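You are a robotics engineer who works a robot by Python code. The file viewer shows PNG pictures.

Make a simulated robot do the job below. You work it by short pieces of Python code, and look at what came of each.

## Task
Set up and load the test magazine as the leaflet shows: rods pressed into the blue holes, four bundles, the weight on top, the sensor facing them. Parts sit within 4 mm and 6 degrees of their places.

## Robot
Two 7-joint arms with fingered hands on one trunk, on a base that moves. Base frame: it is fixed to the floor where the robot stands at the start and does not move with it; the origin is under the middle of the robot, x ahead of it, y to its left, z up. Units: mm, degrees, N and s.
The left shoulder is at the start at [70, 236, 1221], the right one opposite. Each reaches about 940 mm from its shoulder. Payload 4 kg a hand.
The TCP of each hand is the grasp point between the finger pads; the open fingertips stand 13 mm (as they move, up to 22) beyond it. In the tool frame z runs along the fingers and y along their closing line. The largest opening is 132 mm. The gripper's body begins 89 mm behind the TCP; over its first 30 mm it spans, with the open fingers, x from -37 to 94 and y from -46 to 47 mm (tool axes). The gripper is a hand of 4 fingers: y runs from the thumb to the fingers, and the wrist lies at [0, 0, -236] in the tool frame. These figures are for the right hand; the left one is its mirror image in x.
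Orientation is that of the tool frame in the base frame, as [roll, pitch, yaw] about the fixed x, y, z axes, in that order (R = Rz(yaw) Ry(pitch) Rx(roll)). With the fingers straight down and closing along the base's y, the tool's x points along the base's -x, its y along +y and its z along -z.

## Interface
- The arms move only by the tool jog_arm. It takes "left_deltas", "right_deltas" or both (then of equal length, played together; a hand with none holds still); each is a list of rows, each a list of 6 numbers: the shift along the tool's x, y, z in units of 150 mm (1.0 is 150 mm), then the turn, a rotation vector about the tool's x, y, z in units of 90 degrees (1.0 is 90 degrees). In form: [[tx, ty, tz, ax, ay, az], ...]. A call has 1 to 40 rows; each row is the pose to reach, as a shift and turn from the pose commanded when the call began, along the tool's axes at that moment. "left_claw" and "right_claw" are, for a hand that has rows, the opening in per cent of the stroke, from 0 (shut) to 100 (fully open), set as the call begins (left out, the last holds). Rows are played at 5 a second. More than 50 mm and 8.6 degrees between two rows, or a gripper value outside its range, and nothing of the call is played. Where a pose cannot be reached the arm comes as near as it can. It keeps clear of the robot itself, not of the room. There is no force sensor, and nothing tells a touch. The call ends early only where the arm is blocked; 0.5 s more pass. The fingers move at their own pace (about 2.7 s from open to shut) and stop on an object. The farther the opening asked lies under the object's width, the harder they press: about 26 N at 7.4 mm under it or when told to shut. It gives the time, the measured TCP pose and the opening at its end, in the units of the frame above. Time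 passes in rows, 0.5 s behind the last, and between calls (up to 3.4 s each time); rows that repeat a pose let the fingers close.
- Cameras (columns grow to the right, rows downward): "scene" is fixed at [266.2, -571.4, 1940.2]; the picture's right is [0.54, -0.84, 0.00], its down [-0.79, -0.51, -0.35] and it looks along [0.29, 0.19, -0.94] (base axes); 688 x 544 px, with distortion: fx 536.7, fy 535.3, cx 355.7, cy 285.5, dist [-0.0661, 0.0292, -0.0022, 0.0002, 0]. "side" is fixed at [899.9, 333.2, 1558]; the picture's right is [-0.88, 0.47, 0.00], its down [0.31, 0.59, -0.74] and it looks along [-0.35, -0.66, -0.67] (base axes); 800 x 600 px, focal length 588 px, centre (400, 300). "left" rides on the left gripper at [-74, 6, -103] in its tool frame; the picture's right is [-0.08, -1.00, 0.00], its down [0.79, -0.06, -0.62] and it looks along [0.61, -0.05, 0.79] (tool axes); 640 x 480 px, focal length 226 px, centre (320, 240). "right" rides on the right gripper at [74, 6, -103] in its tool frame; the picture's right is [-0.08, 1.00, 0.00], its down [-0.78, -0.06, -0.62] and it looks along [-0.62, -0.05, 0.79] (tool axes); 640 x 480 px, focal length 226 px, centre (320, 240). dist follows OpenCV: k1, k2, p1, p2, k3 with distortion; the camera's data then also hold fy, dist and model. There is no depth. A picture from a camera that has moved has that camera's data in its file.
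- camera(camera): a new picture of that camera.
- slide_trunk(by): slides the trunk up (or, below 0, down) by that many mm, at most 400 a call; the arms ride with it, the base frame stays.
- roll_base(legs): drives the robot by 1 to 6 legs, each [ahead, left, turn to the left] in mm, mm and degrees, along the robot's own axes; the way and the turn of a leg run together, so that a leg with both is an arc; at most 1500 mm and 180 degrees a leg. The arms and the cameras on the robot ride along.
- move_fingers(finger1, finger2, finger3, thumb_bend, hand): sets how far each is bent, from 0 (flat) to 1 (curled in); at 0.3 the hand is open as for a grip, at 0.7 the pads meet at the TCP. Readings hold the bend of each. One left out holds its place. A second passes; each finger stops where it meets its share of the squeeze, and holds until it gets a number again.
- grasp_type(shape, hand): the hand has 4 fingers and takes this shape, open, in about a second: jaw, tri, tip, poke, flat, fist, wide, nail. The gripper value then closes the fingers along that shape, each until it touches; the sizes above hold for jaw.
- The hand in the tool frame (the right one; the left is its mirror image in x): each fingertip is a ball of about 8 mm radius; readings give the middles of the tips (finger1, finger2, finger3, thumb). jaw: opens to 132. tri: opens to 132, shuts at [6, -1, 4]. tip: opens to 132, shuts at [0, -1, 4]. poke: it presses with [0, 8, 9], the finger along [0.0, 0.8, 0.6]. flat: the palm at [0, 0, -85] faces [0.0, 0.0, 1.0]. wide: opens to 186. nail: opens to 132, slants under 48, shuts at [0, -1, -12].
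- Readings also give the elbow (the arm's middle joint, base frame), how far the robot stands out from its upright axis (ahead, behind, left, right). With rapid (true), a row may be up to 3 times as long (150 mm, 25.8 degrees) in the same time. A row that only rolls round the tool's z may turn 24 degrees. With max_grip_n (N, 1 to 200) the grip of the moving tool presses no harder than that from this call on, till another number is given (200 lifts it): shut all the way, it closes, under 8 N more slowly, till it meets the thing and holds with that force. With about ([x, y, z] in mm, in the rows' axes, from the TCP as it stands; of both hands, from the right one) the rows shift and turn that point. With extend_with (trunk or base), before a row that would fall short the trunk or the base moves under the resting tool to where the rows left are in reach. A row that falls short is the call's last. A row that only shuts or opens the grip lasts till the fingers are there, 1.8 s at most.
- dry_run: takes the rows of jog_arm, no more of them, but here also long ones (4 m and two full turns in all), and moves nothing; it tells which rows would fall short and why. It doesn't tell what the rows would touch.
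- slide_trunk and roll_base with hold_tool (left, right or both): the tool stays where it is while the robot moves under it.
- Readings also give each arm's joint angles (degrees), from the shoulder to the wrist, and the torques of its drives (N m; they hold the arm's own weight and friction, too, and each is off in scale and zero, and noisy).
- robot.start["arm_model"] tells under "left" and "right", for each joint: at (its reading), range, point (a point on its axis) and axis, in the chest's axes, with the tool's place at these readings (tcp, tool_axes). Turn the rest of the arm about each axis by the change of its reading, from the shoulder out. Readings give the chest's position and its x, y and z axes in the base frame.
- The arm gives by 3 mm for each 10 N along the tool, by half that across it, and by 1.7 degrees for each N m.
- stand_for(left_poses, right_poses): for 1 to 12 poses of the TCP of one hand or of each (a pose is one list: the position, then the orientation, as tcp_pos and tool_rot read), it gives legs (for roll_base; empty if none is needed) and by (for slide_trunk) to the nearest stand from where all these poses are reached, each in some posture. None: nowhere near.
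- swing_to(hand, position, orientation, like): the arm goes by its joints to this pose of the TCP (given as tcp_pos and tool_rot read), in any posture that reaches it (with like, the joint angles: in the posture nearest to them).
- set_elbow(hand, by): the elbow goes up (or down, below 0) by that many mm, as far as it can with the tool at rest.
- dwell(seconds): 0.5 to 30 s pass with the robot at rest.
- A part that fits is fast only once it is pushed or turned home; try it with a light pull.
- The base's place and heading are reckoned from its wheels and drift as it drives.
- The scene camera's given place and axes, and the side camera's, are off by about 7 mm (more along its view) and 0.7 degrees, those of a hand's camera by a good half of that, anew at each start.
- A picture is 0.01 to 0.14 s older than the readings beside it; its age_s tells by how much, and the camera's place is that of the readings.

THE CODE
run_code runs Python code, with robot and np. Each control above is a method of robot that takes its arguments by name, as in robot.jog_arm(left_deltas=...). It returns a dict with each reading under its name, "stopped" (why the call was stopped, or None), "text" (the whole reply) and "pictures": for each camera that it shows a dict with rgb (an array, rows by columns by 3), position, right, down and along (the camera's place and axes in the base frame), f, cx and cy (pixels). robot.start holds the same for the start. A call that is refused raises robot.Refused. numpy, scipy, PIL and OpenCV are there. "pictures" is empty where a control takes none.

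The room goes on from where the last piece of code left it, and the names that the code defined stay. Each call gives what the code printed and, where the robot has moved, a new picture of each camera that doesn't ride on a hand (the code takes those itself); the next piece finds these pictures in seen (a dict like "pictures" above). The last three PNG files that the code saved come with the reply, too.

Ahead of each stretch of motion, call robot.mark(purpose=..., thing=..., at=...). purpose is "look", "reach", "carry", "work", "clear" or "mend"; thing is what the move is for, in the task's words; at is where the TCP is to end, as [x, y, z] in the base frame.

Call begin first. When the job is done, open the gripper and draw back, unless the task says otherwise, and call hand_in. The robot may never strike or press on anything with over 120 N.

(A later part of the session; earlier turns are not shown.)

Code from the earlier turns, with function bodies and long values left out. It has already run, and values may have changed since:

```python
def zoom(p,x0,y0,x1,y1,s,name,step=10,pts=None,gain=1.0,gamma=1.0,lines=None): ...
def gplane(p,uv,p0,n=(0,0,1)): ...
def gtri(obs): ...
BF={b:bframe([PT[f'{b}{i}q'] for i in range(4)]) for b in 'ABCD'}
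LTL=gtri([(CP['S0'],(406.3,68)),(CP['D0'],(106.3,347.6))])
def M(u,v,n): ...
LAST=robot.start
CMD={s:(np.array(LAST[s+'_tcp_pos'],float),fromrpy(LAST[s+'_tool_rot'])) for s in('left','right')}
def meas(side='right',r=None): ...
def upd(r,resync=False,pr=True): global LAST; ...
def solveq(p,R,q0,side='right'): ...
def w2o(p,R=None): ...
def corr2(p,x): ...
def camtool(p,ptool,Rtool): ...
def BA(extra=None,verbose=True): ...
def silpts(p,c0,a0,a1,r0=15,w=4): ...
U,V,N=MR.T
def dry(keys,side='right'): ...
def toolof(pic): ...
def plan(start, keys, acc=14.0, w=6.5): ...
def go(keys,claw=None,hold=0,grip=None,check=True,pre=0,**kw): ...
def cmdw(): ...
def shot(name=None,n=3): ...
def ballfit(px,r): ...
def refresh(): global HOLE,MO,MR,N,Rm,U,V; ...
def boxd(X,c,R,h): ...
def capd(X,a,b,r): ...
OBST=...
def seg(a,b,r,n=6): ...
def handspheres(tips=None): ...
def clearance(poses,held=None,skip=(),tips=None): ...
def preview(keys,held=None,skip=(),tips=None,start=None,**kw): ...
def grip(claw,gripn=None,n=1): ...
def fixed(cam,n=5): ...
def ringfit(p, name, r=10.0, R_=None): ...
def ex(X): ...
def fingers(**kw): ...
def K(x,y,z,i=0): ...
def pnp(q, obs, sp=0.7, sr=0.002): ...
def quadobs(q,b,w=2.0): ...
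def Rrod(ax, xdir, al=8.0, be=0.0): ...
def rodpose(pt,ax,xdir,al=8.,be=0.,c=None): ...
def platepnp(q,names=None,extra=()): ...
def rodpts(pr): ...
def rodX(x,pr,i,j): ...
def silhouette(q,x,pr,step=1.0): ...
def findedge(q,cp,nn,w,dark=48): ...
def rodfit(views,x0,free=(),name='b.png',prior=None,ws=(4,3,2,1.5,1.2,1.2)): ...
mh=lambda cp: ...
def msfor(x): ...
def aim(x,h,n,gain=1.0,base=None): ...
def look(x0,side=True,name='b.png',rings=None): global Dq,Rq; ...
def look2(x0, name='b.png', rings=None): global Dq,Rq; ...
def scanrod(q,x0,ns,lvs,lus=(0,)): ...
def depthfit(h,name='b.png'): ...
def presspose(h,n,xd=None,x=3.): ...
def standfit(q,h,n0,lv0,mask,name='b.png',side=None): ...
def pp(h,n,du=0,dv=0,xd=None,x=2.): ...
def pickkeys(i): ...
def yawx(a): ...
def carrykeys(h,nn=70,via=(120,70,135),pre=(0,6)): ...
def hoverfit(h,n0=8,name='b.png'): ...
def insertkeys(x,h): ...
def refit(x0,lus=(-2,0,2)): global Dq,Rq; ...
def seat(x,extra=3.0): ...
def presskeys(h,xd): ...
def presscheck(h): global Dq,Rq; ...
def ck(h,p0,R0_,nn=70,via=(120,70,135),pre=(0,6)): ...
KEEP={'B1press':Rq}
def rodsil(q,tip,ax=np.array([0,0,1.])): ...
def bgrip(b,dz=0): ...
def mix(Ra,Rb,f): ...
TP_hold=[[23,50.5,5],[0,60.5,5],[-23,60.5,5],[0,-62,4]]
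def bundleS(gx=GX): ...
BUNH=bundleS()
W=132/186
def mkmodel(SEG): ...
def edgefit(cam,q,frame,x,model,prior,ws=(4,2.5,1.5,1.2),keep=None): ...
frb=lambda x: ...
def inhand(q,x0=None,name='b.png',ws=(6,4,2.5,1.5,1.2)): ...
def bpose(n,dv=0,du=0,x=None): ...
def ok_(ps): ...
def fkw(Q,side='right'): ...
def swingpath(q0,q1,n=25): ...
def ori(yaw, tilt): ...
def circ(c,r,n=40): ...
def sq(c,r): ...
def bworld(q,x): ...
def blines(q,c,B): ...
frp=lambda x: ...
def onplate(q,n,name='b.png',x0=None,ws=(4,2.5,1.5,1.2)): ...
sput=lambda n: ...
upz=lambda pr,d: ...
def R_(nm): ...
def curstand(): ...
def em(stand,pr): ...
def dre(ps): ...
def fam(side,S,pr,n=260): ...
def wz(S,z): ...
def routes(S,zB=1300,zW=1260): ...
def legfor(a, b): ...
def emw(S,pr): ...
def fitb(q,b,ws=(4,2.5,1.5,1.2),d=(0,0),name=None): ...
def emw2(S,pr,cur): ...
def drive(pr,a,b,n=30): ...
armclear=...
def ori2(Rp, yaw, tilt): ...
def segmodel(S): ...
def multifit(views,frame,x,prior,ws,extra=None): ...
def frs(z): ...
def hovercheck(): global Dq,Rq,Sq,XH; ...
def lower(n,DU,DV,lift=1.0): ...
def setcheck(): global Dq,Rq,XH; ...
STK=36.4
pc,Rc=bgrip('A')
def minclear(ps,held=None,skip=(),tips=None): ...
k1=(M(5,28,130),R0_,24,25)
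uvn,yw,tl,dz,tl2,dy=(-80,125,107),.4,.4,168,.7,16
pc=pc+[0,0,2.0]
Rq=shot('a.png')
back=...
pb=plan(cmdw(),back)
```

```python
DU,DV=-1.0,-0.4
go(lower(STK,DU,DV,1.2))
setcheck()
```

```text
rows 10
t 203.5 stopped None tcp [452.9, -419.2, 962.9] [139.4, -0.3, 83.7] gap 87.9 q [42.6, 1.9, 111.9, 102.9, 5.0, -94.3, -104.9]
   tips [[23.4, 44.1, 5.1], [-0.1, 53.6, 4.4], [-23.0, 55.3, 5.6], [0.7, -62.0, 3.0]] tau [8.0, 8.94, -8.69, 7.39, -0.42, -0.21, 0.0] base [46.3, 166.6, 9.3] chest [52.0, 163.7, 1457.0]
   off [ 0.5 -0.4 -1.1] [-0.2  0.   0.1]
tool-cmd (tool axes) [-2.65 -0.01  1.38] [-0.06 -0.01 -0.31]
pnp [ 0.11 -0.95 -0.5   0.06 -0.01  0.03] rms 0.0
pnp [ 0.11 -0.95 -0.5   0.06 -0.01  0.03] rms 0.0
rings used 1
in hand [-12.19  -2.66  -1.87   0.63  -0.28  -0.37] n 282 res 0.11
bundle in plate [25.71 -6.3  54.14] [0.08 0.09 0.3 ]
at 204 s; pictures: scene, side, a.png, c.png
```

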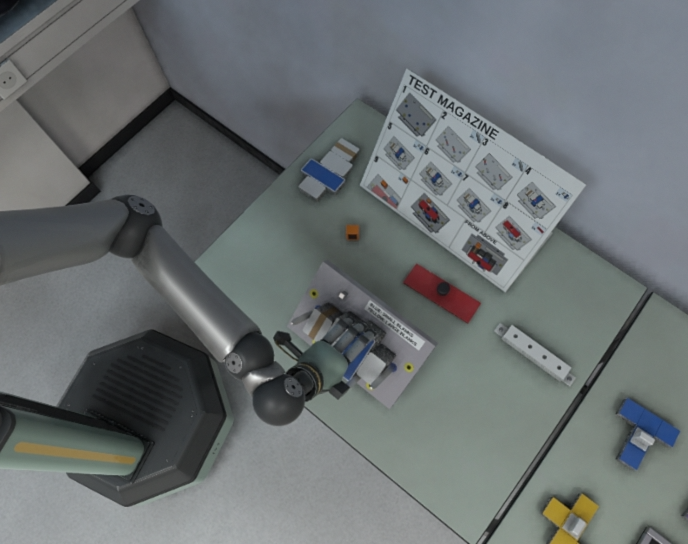

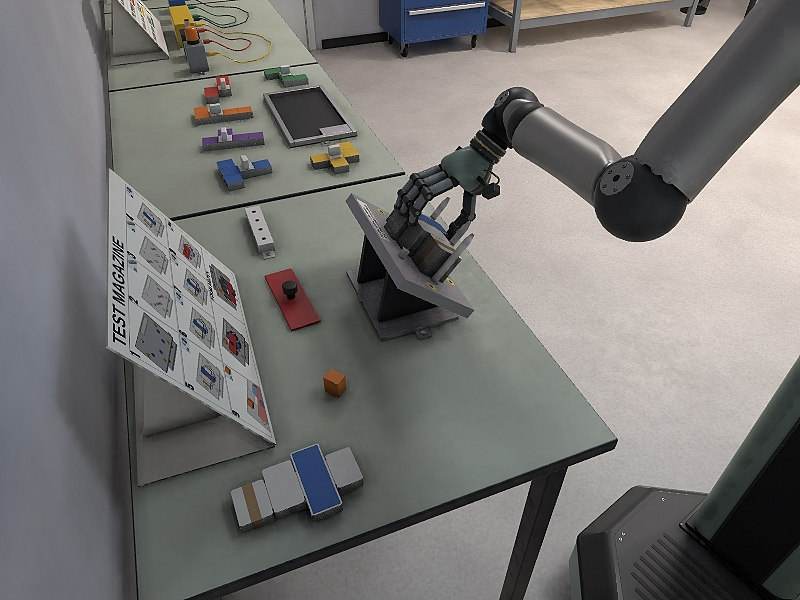

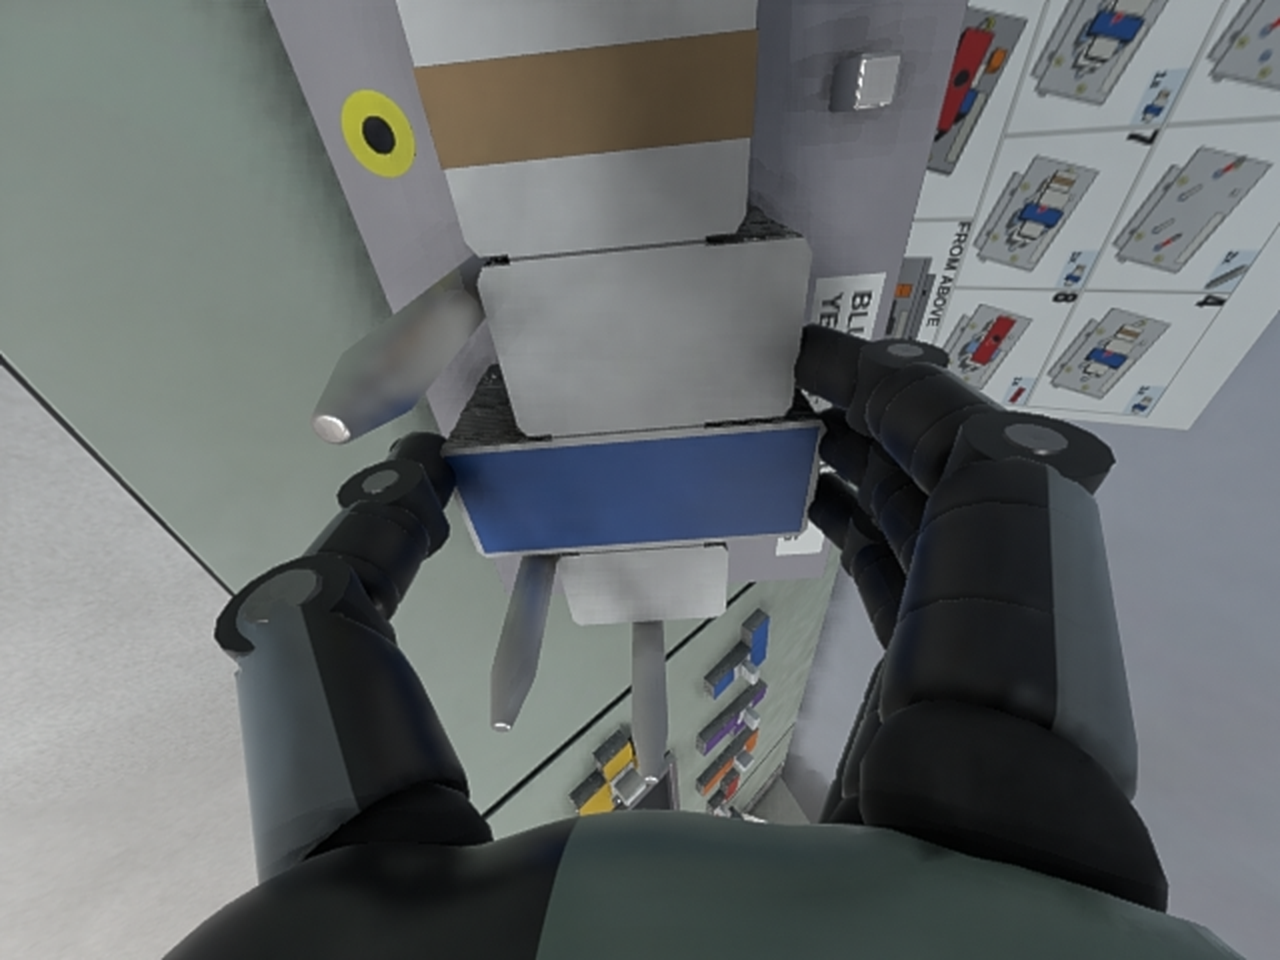

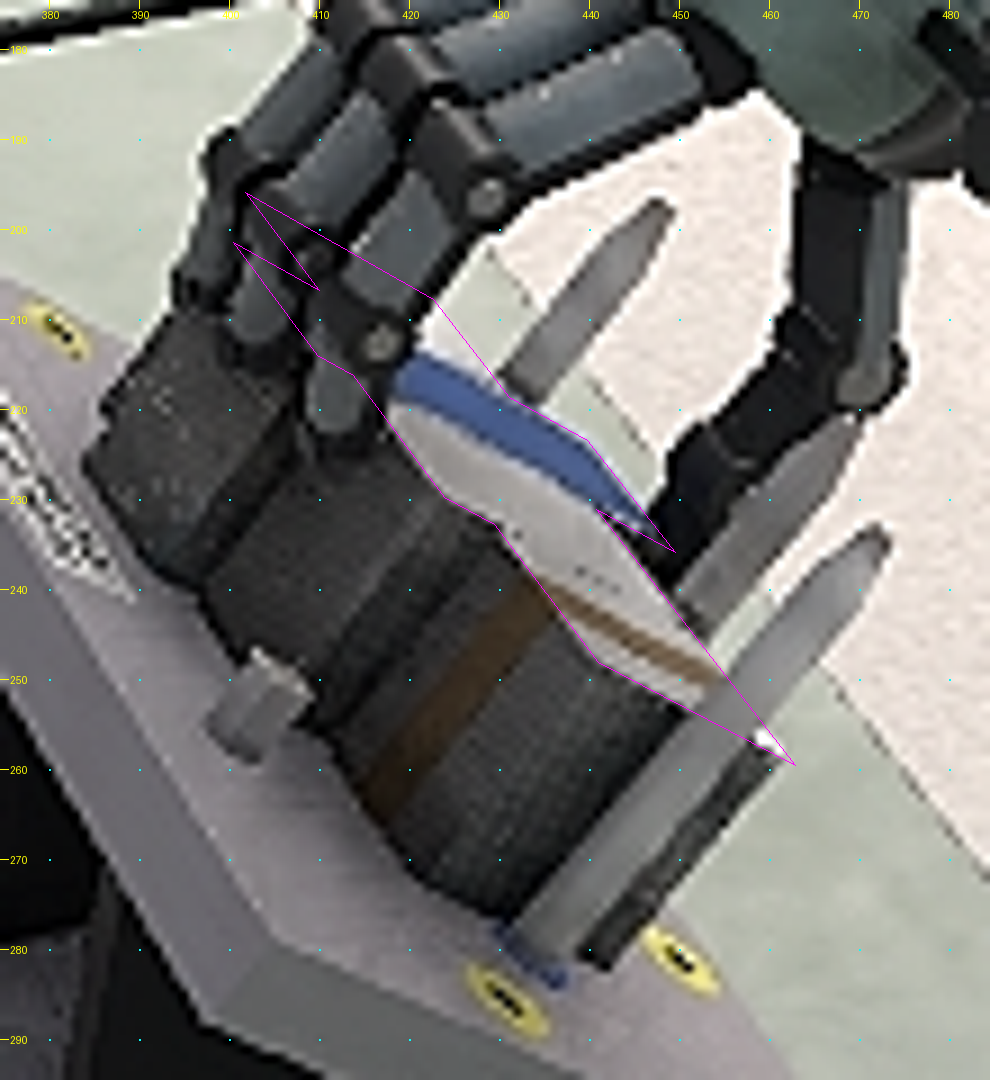

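```python
p0,R0_=cmdw()
robot.mark(purpose='clear',thing='third bundle',at=[float(v) for v in p0+N*50])
grip(117*W)
go([(p0+N*20,R0_,9,4),(p0+N*50,R0_,18)])
STK=54.4
Rq=platepnp(shot('a.png'));x=onplate(Rq,STK,None)
Dq=fixed('side',4);Sq=fixed('scene',4)
c,ux,vy=BF['B']
zoom(Dq,190,370,370,540,6,'b.png',gain=1.3)
zoom(Sq,290,110,410,230,9,'c.png',gain=1.3)
```

```text
t 205.2 stopped None tcp [453.2, -419.4, 963.0] [139.4, -0.3, 83.7] gap 116.7 q [42.6, 1.9, 111.8, 102.8, 5.0, -94.2, -104.9]
   tips [[23.0, 65.7, 4.4], [-0.2, 66.8, 5.7], [-22.6, 67.0, 4.7], [0.1, -69.2, 3.8]] tau [7.14, 7.96, -8.57, 6.79, -0.34, -0.17, 0.03] base [46.3, 166.5, 9.3] chest [51.9, 163.9, 1457.0]
rows 5
t 206.7 stopped None tcp [419.6, -417.7, 1002.3] [139.4, -0.3, 83.7] gap 116.6 q [41.8, 1.9, 111.4, 110.7, 4.9, -102.3, -104.1]
   tips [[23.0, 65.7, 4.4], [-0.2, 66.8, 5.7], [-22.5, 66.6, 4.9], [0.3, -67.7, 4.1]] tau [6.24, 8.02, -7.98, 7.19, -0.31, -0.19, 0.03] base [46.3, 166.5, 9.3] chest [51.7, 163.9, 1457.0]
   off [-0.9 -2.4  0. ] [-0.2  0.   0.1]
tool-cmd (tool axes) [-2.43  0.99 -0.16] [-0.07 -0.1  -0.25]
pnp [-0.27 -0.93 -0.82  0.1  -0.04  0.01] rms 0.01
pnp [-0.27 -0.92 -0.82  0.1  -0.04  0.01] rms 0.01
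rings used 1
on plate [26.12 -6.77 55.44 -0.03  0.3  -0.  ] n 284 res 0.11
at 207 s; pictures: scene, side, a.png, b.png, c.png
```

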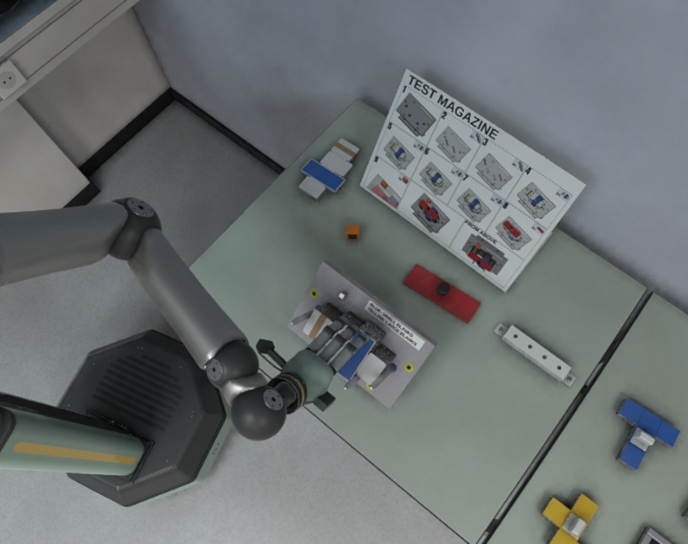

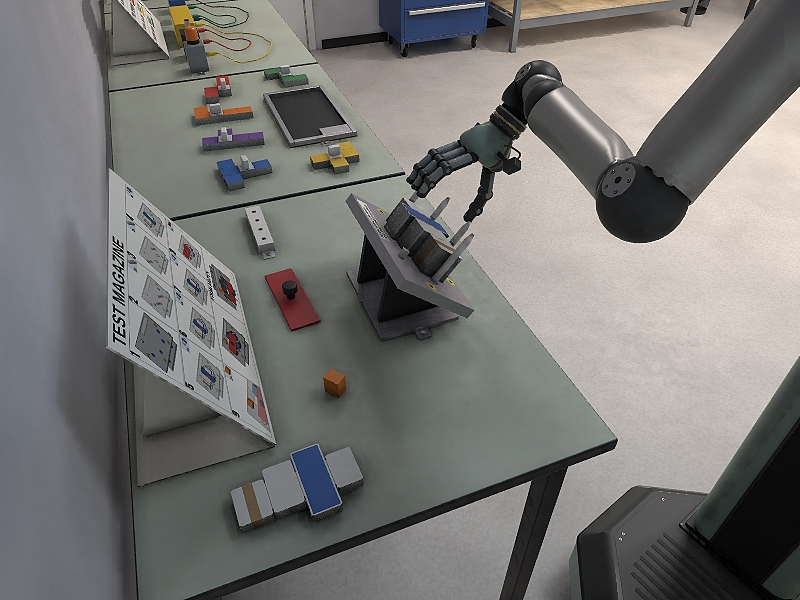

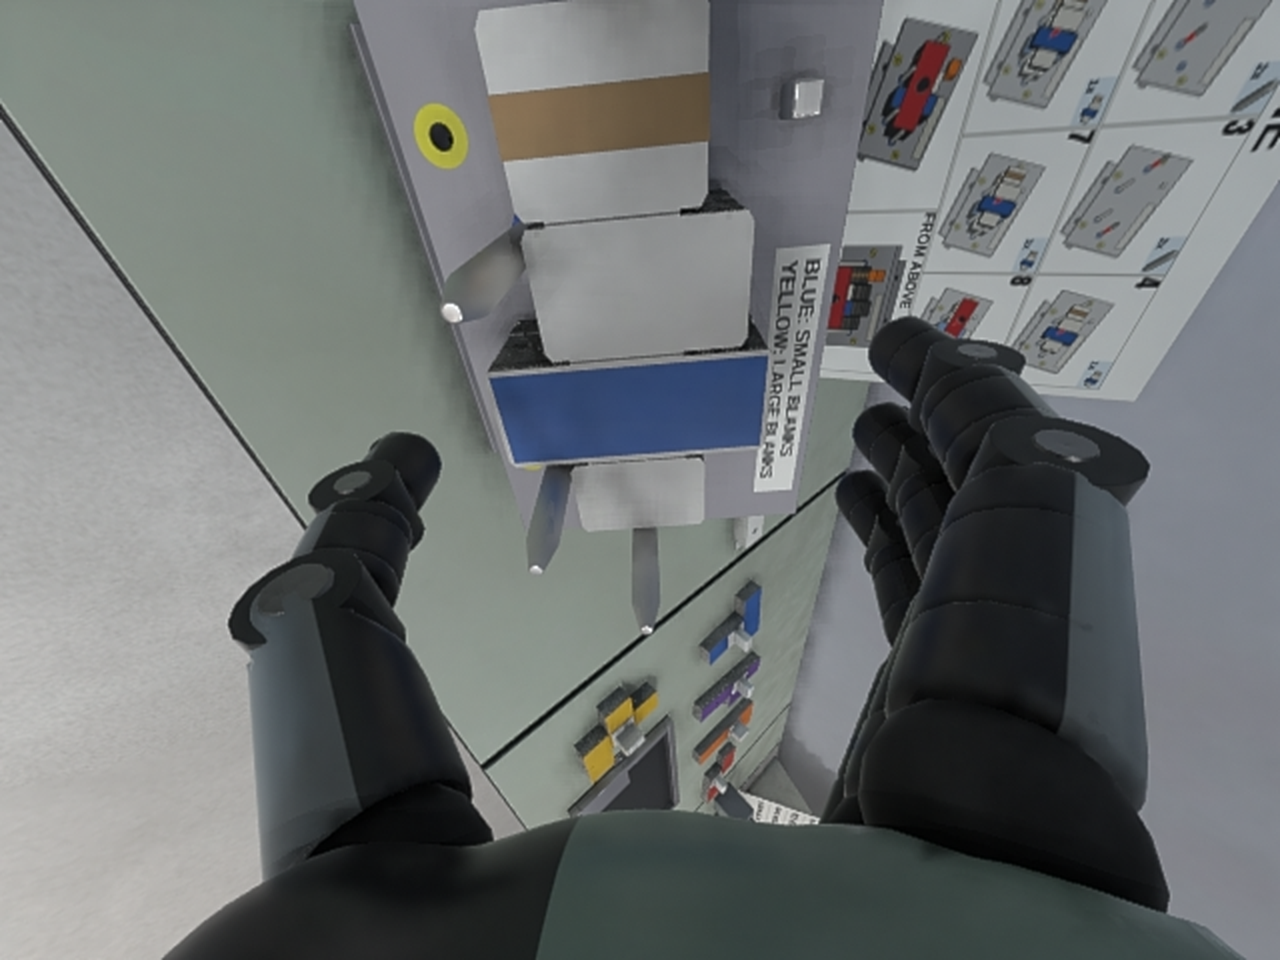

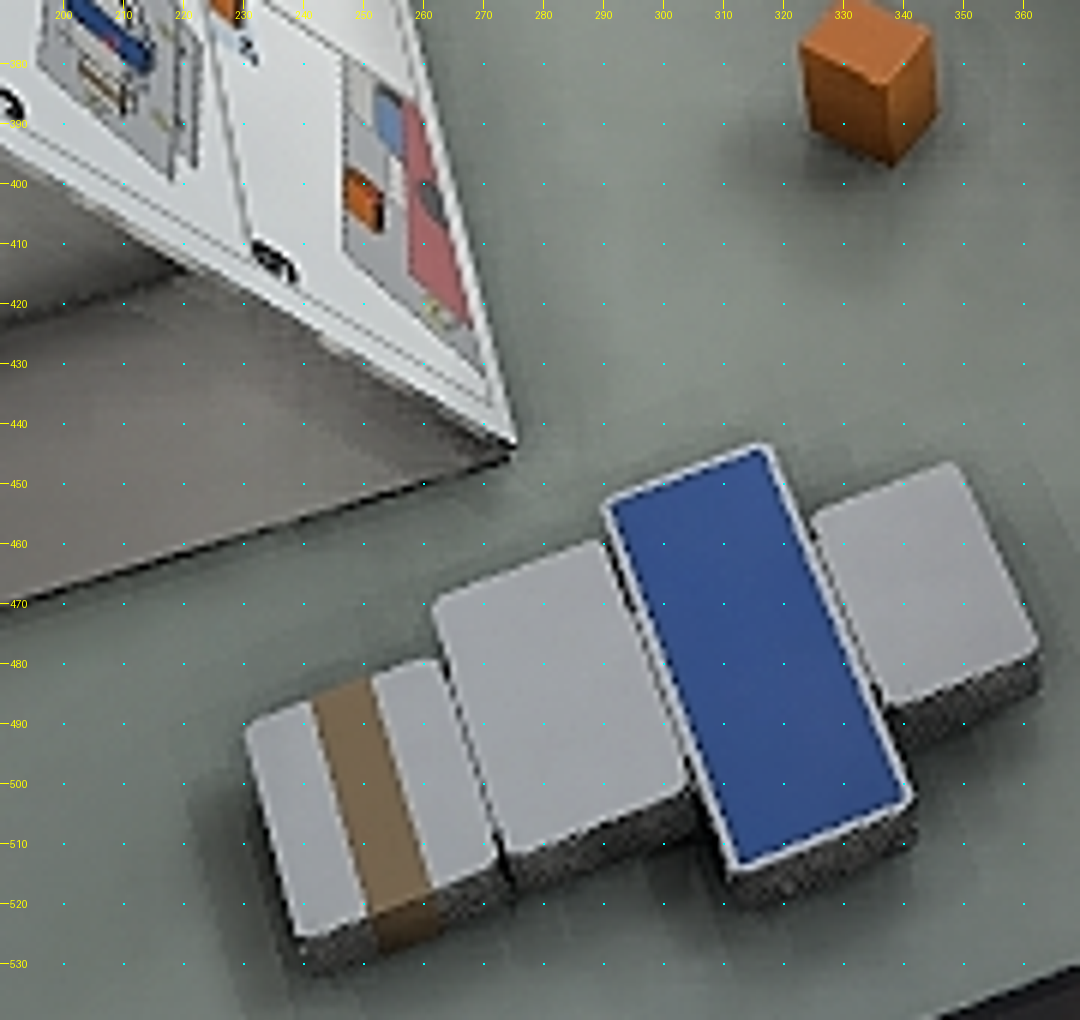

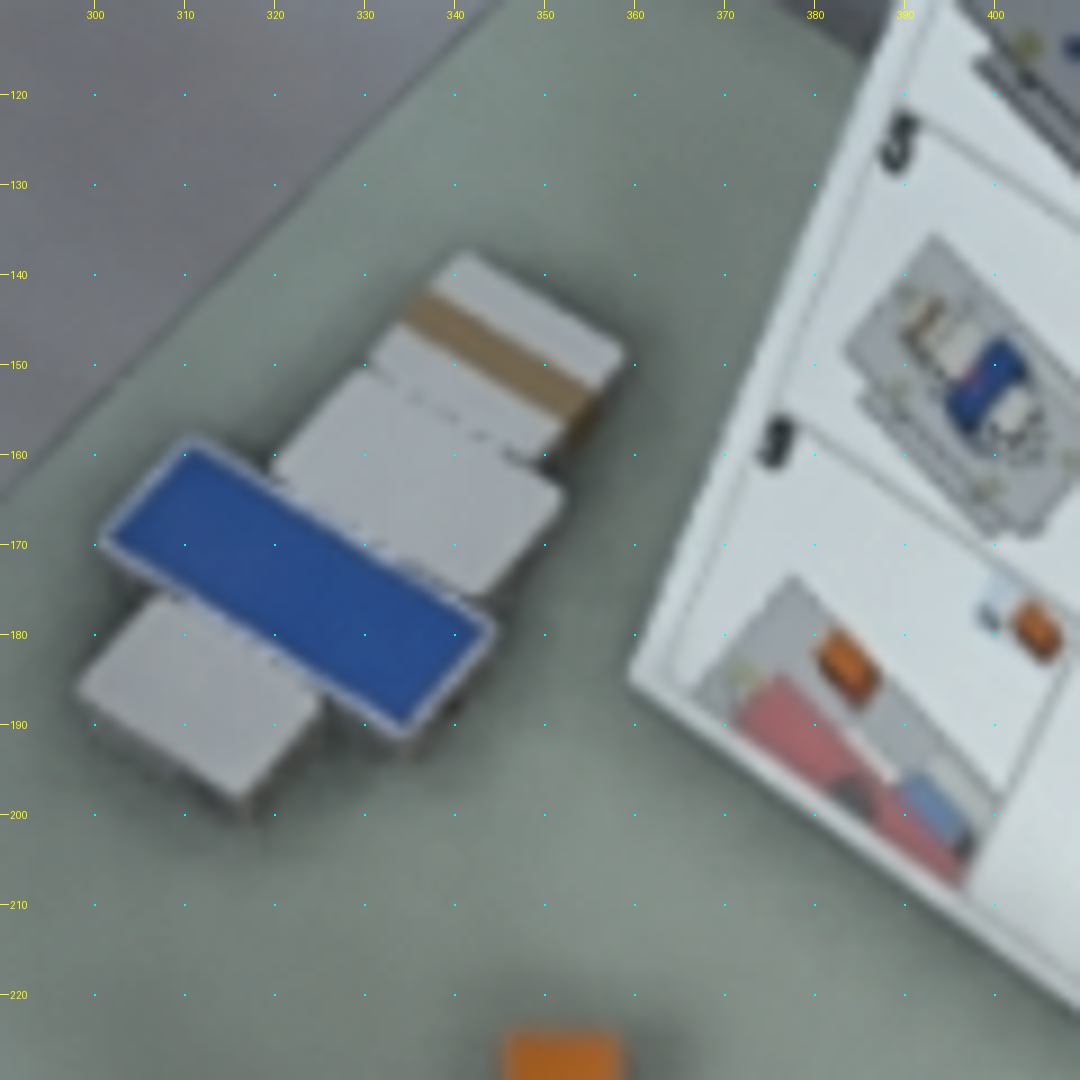

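```python
LBL=gtri([(Sq,(359.2,185)),(Dq,(275.6,443.3))]);print(LBL,LTL)
pc,Rc=bgrip('B')
for f in (0,.1,.2,.4,.6,1): print(f,((LBL[0]+(LTL[0]-LBL[0])*f-pc)@Rc).round(1))
print('foot edge',((gplane(Dq,[(274,446),(195,470)],[0,0,821.5])-pc)@Rc).round(1))
p,R=Rq['tool']
print('joints',((gplane(Rq,[(489,175),(512,180),(530,223),(574,234)],p+R[:,0]*33,R[:,0])-p)@R).round(1))
print('thumb',((gplane(Rq,[(175,241),(154,249),(148,295),(115,311)],p+R[:,0]*12,R[:,0])-p)@R).round(1))
```

```text
(array([ 826.22, -197.5 ,  827.15]), [array([ 0.1, -0. ]), array([0.1, 0. ])]) (array([ 978.84, -215.41, 1085.09]), [array([ 0., -0.]), array([0.1, 0. ])])
0 [21.8 84.   9.7]
0.1 [ 37.1  84.9 -16.1]
0.2 [ 52.5  85.8 -41.9]
0.4 [ 83.1  87.6 -93.5]
0.6 [ 113.8   89.3 -145.1]
1 [ 175.2   92.9 -248.3]
foot edge [[ 25.   84.6  15.3]
 [137.4  91.5  15.3]]
joints [[ 33.   66.3 -19.5]
 [ 33.   71.1 -25. ]
 [ 33.   58.6 -51.2]
 [ 33.   65.1 -56.9]]
thumb [[ 12.  -65.9 -20. ]
 [ 12.  -72.9 -25.1]
 [ 12.  -59.6 -51.1]
 [ 12.  -67.1 -57.1]]
at 207 s; pictures: none, as the robot has not moved
```

```python
pc=pc-Rc[:,1]*0.8
TD=95
k1=(M(5,28,132),cmdw()[1],24,25);via=(M(-75,125,108),ori2(Rc,.35,.35),36,90)
hB=(pc+[0,0,TD+30],Rc)
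ks=[k1,via,(pc+[-70,10,TD+65],ori2(Rc,.9,.85),40,60),hB+(30,)]
ps=plan(cmdw(),ks);print(len(ps),minclear(ps,None,('bB','table')),ok_(ps+[(pc+[0,0,TD],Rc)]))
back=[(pc+[-70,10,TD+70],ori2(Rc,.9,.85),30,60),(via[0]+N*15,via[1],38,90),bpose(130,12,-6)+(30,18),bpose(111,1.5)+(10,)]
pb=plan(hB,back);print(minclear(pb[:-3],BUNH,('bB','table'),TP_hold),ok_(ps[::3]+[hB,(pc+[0,0,TD],Rc),hB]+pb+[bpose(STK)]))
print(solveq(*w2o(pc+[0,0,TD],Rc),[40,5,10,40,0,-80,80]))
```

```text
19 [('hand:rB2', 18.4), ('hand:rB1', 29.7), ('hand:rB3', 34.5)] right hand would fall short: row 20 (row 20: the arm is stretched; short by 21.0 mm and 0.0 degrees; the last pose is in reach with the trunk moved by -50.0 mm; with exte
[('held:rB1', 26.9), ('hand:rB2', 29.0), ('held:rB2', 33.1)] right hand would fall short: row 9 (row 9: the arm is stretched; short by 21.0 mm and 0.0 degrees; another posture of the arm reaches the last pose; with extend_with the 
(array([ 61.56,  13.27,   7.03,   7.56,  -0.15, -69.84,  88.38]), np.float64(10.115539751501805), np.float64(5.561120215760329), np.float64(167.90807044957006))
at 207 s; pictures: scene, side
```

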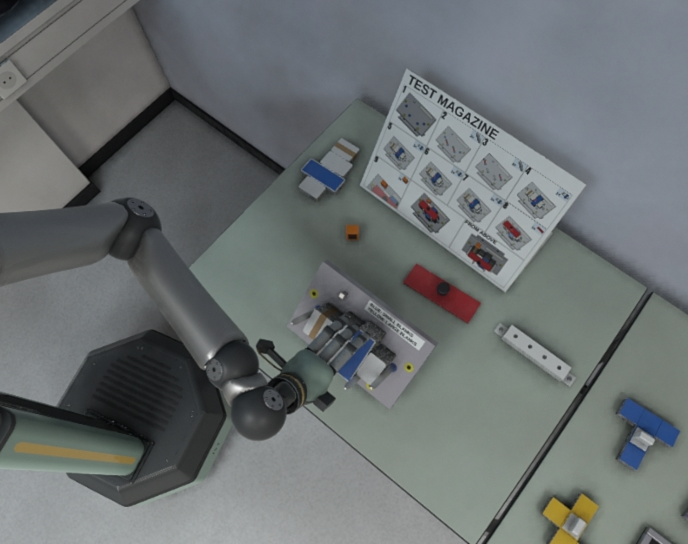

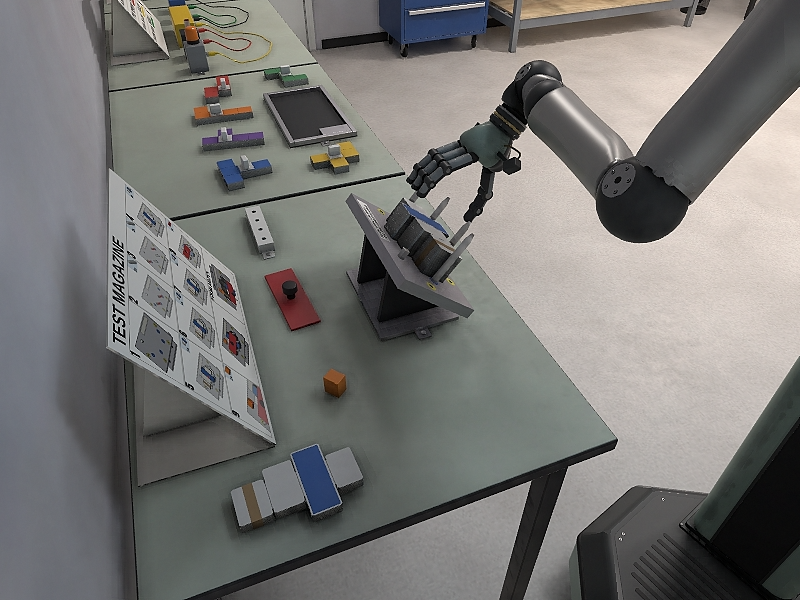

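```python
for TD in (160,190,220):
    hB=(pc+[0,0,TD+30],Rc)
    ks=[k1,(M(-75,125,108),ori2(Rc,.35,.35),36,90),hB+(36,)]
    ps=plan(cmdw(),ks);print(TD,len(ps),minclear(ps,None,('bB','table')),ok_(ps+[(pc+[0,0,TD],Rc)]))
    back=[(via[0]+N*15,via[1],38,90),bpose(130,12,-6)+(30,18),bpose(111,1.5)+(10,)]
    pb=plan(hB,back);print('  ',minclear(pb[:-3],BUNH,('bB','table'),TP_hold),ok_(ps[::2]+[hB,(pc+[0,0,TD],Rc),hB]+pb+[bpose(STK)]))
    print('  ',solveq(*w2o(pc+[0,0,TD],Rc),[40,5,10,40,0,-80,80]))
```

```text
160 19 [('hand:rB2', 18.4), ('hand:rB1', 30.4), ('hand:rB3', 34.6)] OK
   [('held:rB1', 26.7), ('hand:rB2', 29.3), ('held:rB2', 33.1)] OK
   (array([ 53.37,  11.54,   8.73,  33.37,   3.9 , -87.58,  84.74]), np.float64(1.5507787220907792e-12), np.float64(27.421727577240745), np.float64(152.1191754502542))
190 19 [('hand:rB2', 18.4), ('hand:rB1', 30.6), ('hand:rB3', 34.6)] OK
   [('held:rB1', 26.6), ('hand:rB2', 29.4), ('held:rB2', 33.1)] OK
   (array([ 52.44,  11.54,   8.55,  39.81,   3.79, -93.13,  84.95]), np.float64(3.1029382820963323e-12), np.float64(21.866887755539324), np.float64(150.5008844117226))
220 19 [('hand:rB2', 18.4), ('hand:rB1', 30.7), ('hand:rB3', 34.6)] OK
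   [('held:rB1', 27.9), ('hand:rB2', 28.3), ('held:rB2', 33.3)] OK
   (array([ 52.49,  11.69,   8.3 ,  44.46,   3.58, -97.86,  85.22]), np.float64(8.582966448781395e-13), np.float64(17.143214614582817), np.float64(150.89497729264096))
at 207 s; pictures: scene, side
```

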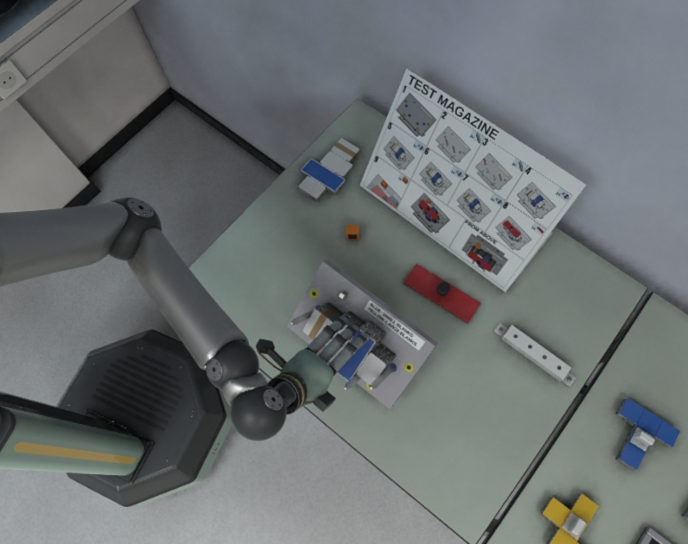

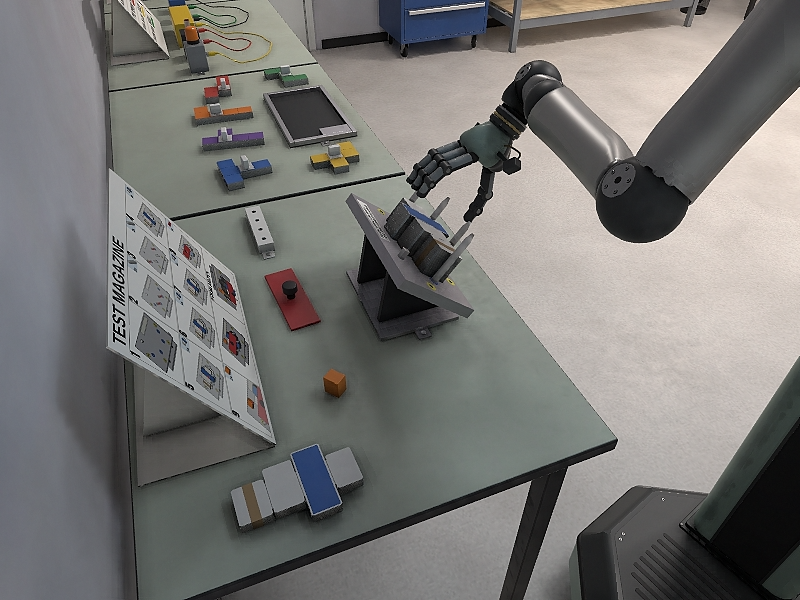

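```python
TD=160;hB=(pc+[0,0,TD+38],Rc)
robot.mark(purpose='reach',thing='fourth bundle',at=[float(v) for v in pc])
def trunk(by):
    cm=CMD['right'];r=upd(robot.slide_trunk(by=by));CMD['right']=(cm[0]+[0,0,by],cm[1]);print('   off',(meas()[0]-CMD['right'][0]).round(1));return r
if go([k1,(M(-75,125,108),ori2(Rc,.35,.35),36,90),hB+(36,)]):
    print(LAST['right_elbow'],LAST['left_tcp_pos'])
    armclear(LAST['right_joint angles'],[np.array([0,0,-z]) for z in(0,80,160,200)])
    clearance([(cmdw()[0]-[0,0,z],Rc) for z in range(0,161,20)])
```

```text
rows 19
t 211.6 stopped None tcp [810.3, -116.2, 1033.3] [-180.0, 0.0, -3.4] gap 116.6 q [53.7, 10.2, 5.2, 39.4, 25.1, -93.9, 66.6]
   tips [[23.0, 65.7, 4.4], [-0.2, 66.8, 5.7], [-22.5, 66.6, 4.9], [0.3, -67.7, 4.1]] tau [17.64, 3.87, -1.76, 9.46, 0.12, 0.0, 0.03] base [46.3, 166.6, 9.3] chest [52.0, 164.7, 1458.0]
   off [-0.2 -0.5 -1.5] [ 0.  -0.   0.2]
[457.1, -70.9, 1279.1] [528.6, 226.3, 1460.1]
arm {'leaflet': 90}
clearance 9 rows {'hand:leaflet': (17.0, 8), 'hand:bB': (23.2, 8)}
at 212 s; pictures: scene, side
```

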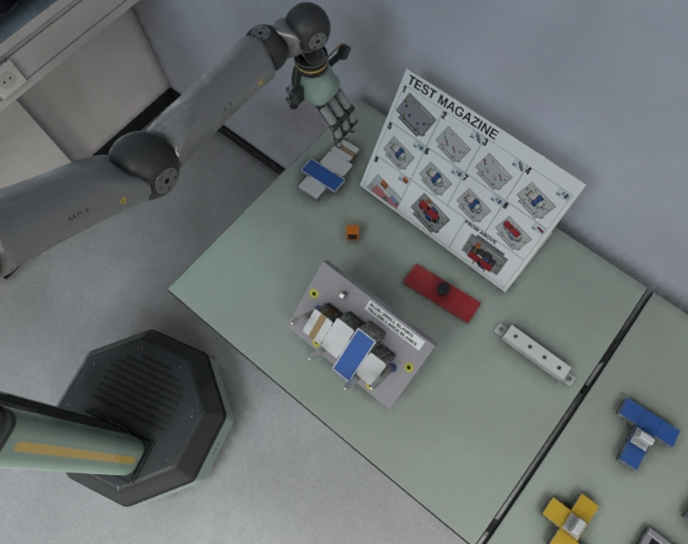

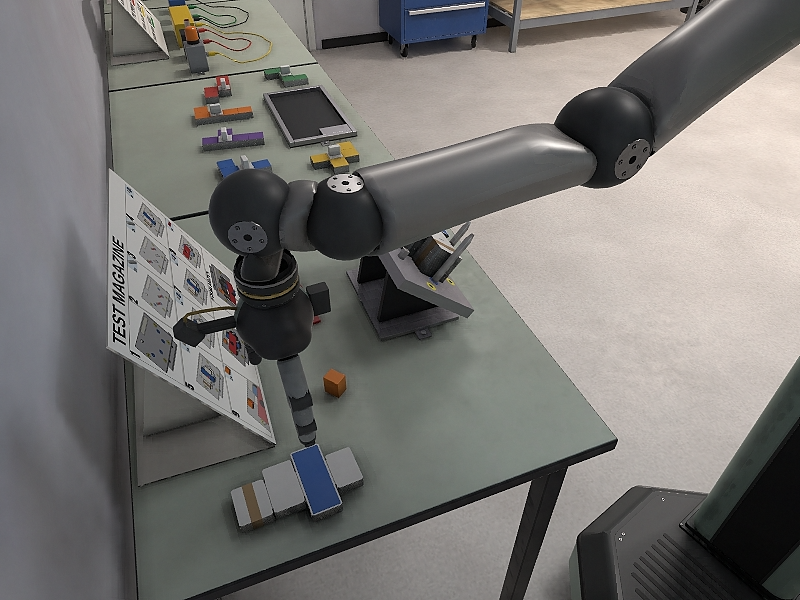

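```python
KEEP['Bhigh']=shot('c.png',5)
trunk(-TD)
Rq=shot('a.png',5);KEEP['Bhover']=Rq
nb=fitb(Rq,'B',ws=(8,5,3,2,1.5,1.2),name='b.png')
print(inhand(Rq,[-11.5,0.8,36,0,0,0],None))
```

```text
tool-cmd (tool axes) [0.55 1.38 2.61] [-0.05 -0.   -0.22]
t 214.1 stopped None tcp [811.1, -115.6, 874.4] [-180.0, -0.1, -3.5] gap 116.6 q [53.9, 10.2, 5.1, 39.4, 25.0, -93.9, 66.8]
   tips [[23.0, 65.7, 4.4], [-0.2, 66.8, 5.7], [-22.5, 66.6, 4.9], [0.3, -67.7, 4.1]] tau [17.25, 3.73, -1.11, 8.62, 0.04, 0.11, 0.08] base [46.3, 166.5, 9.3] chest [51.0, 162.8, 1297.0]
   off [ 0.6  0.1 -0.4]
tool-cmd (tool axes) [0.33 0.31 0.54] [-0.19  0.09 -0.18]
B shift [-0.65  0.38  0.23] turn [ 0.   -0.11  0.18] n 287 res 0.1
in hand [-11.24   0.72  35.01   0.2    0.03   0.01] n 287 res 0.1
[-11.24   0.72  35.01   0.2    0.03   0.01]
at 214 s; pictures: scene, side, c.png, a.png, b.png
```

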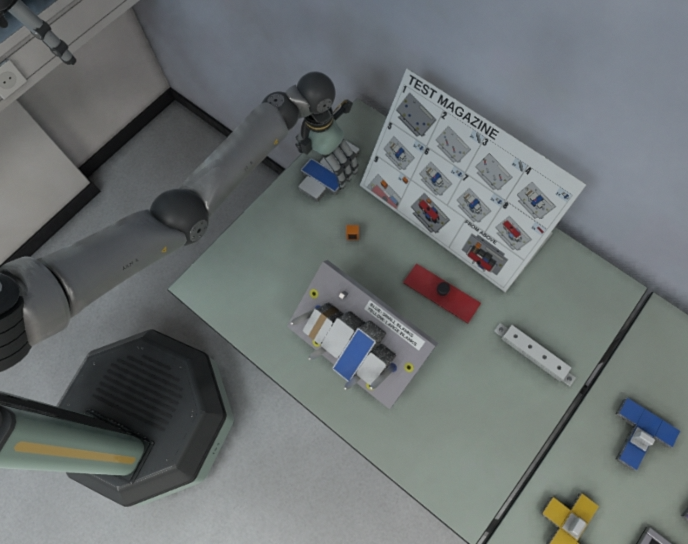

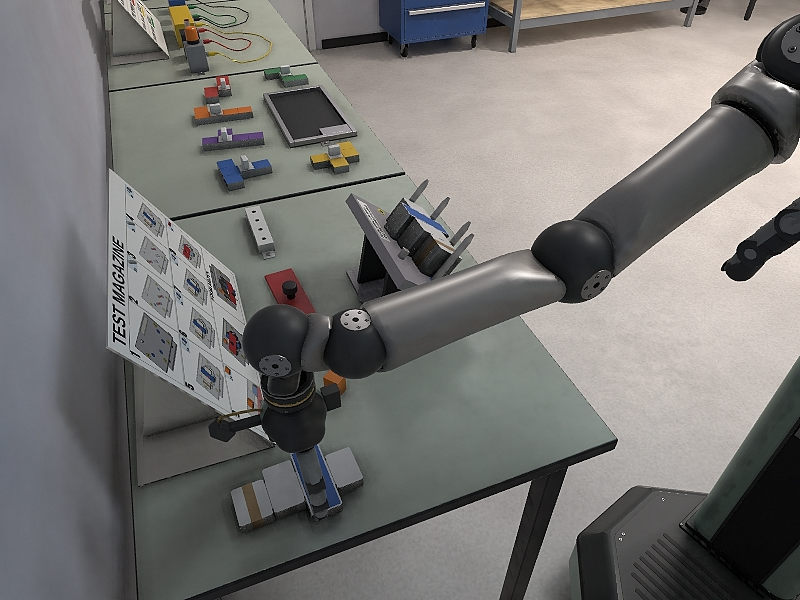

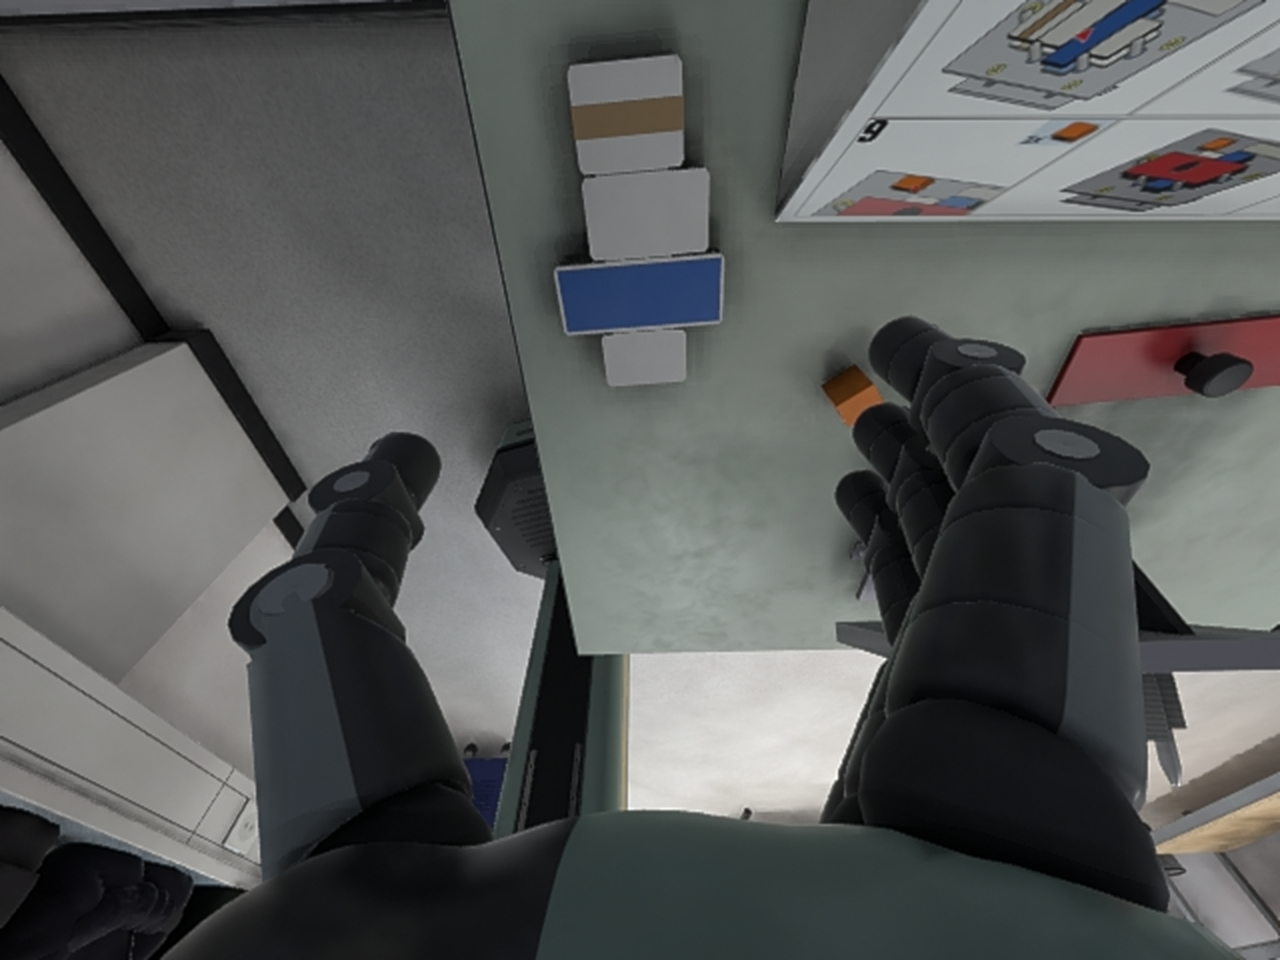

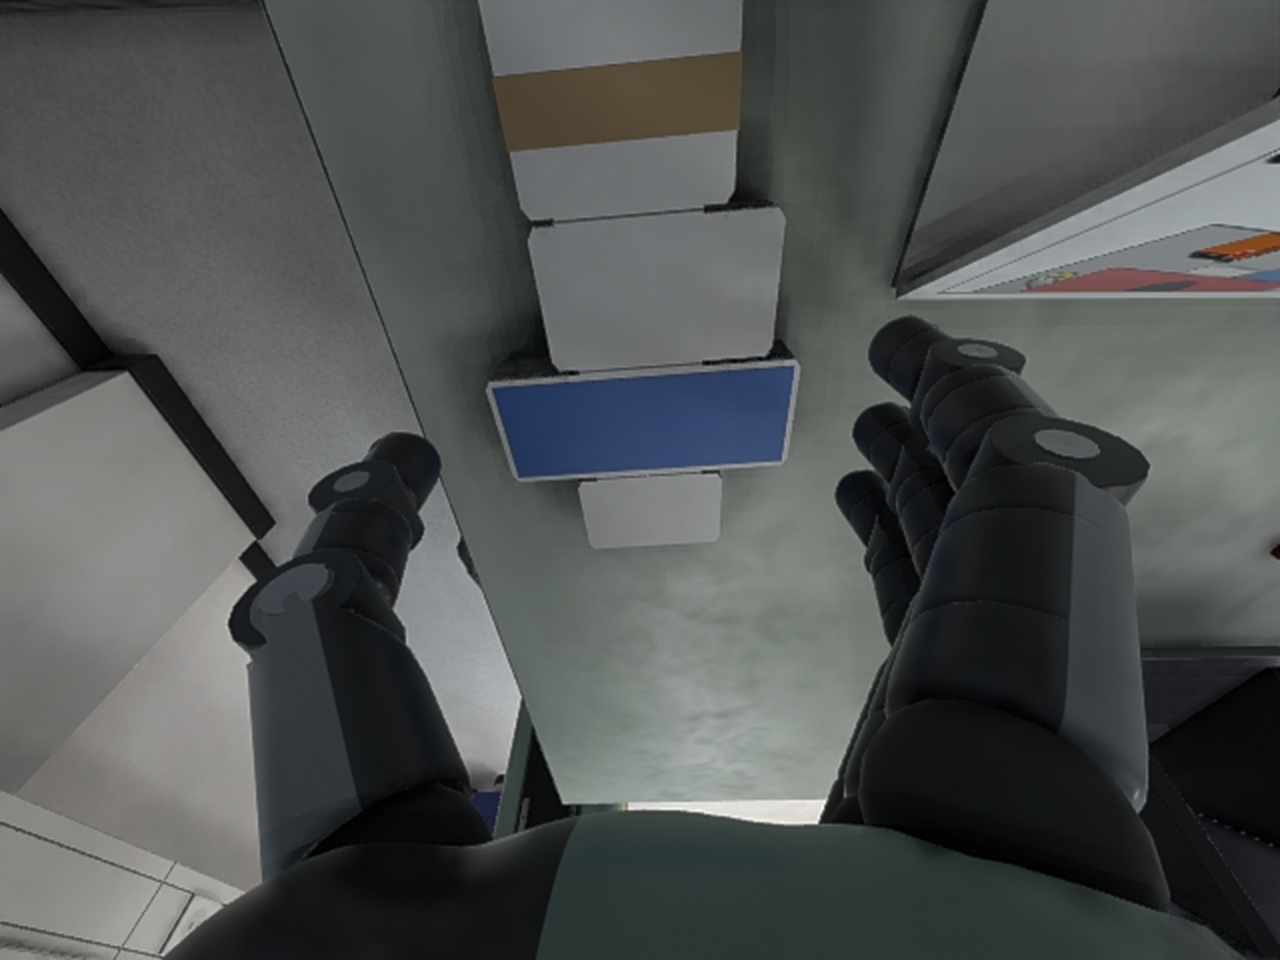

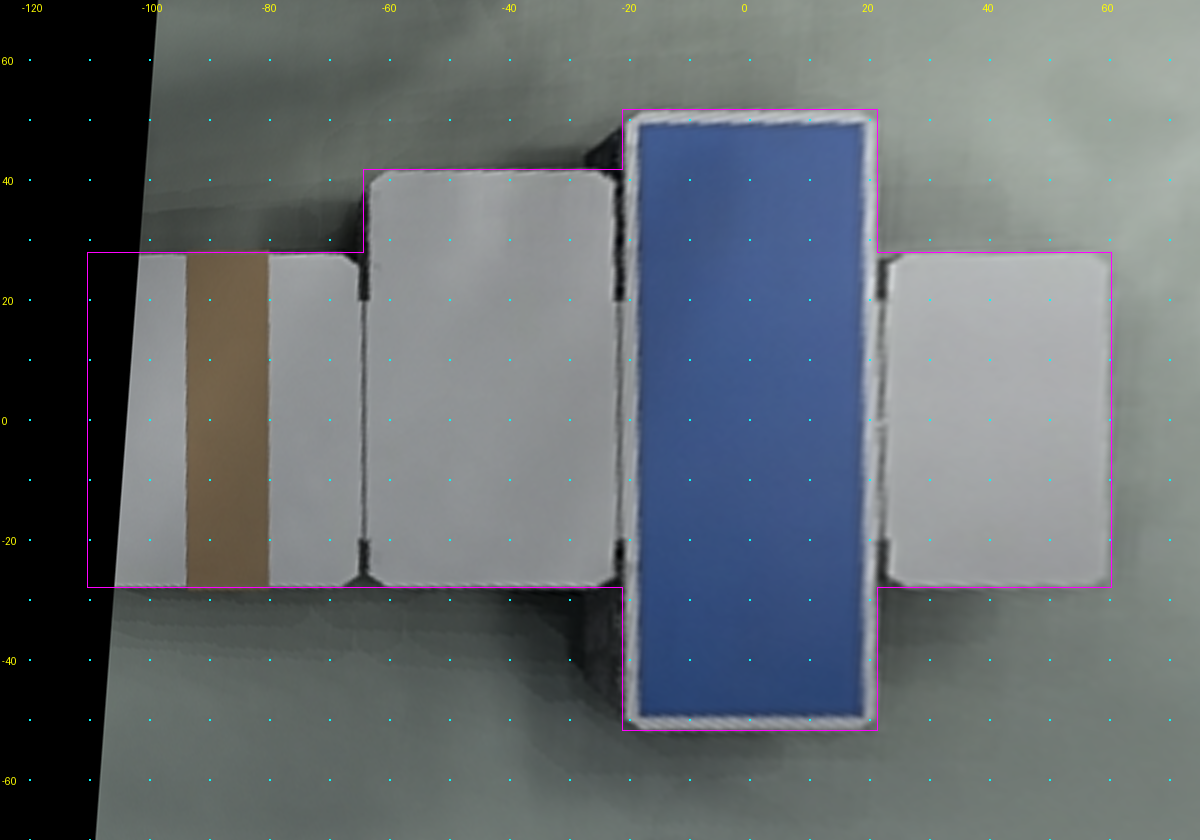

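```python
p0,R0_=cmdw();pc=p0+[0,0,-37.3]+Rc[:,1]*0.8
go([(pc,Rc,10)])
go([(pc,Rc,3)],claw=60*W,grip=18,hold=5)
del OBST['bB']
robot.mark(purpose='carry',thing='fourth bundle into the magazine',at=[float(v) for v in bpose(STK)[0]])
go([(pc+[0,0,8],Rc,3.5,2),(pc+[-3,2,34],Rc,10)])
Rq=shot('a.png');XH=inhand(Rq,[-11.5,-2,-2.5,0,0,0],None)
print(minclear([(cmdw()[0]+[0,0,z],Rc) for z in range(0,161,10)],BUNH,('table',)))
```

```text
rows 5
t 215.5 stopped None tcp [811.4, -115.3, 836.2] [-180.0, 0.0, -3.5] gap 116.6 q [55.2, 9.7, 8.2, 31.1, 22.3, -86.3, 68.1]
   tips [[23.0, 65.7, 4.4], [-0.2, 66.8, 5.7], [-22.5, 66.6, 4.9], [0.3, -67.7, 4.1]] tau [16.81, 4.27, -1.56, 8.91, 0.05, 0.07, 0.0] base [46.3, 166.5, 9.3] chest [51.4, 162.9, 1296.9]
   off [ 1.   1.2 -1.3] [ 0.  -0.   0.1]
rows 6
t 217.2 stopped None tcp [811.5, -115.8, 836.1] [179.9, -0.1, -3.5] gap 90.5 q [55.1, 9.7, 8.1, 31.2, 22.4, -86.3, 68.1]
   tips [[22.7, 45.0, 5.2], [-0.2, 55.4, 4.7], [-23.3, 55.7, 5.2], [0.5, -61.3, 3.2]] tau [16.71, 4.41, -1.56, 8.97, 0.1, -0.06, -0.02] base [46.3, 166.6, 9.3] chest [51.5, 162.8, 1296.9]
   off [ 1.1  0.7 -1.4] [-0.1 -0.1  0.1]
rows 5
t 218.8 stopped None tcp [807.8, -114.4, 871.6] [-180.0, 0.0, -3.5] gap 89.8 q [53.0, 10.0, 4.9, 40.4, 26.1, -94.2, 66.0]
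   tips [[22.7, 45.0, 5.2], [-0.2, 55.4, 4.7], [-23.3, 55.7, 5.2], [0.5, -61.3, 3.2]] tau [17.68, 3.29, -1.63, 9.17, 0.07, 0.12, 0.08] base [46.3, 166.5, 9.3] chest [51.2, 164.3, 1296.3]
   off [0.3 0.1 0.1] [ 0.  -0.   0.1]
tool-cmd (tool axes) [-0.23  0.26 -0.49] [-0.11 -0.09 -0.15]
in hand [-11.74  -2.48  -3.88   0.57  -0.53  -0.  ] n 274 res 0.1
[('hand:leaflet', 34.2), ('held:leaflet', 40.6), ('hand:sensor', 79.6)]
at 219 s; pictures: scene, side, a.png
```

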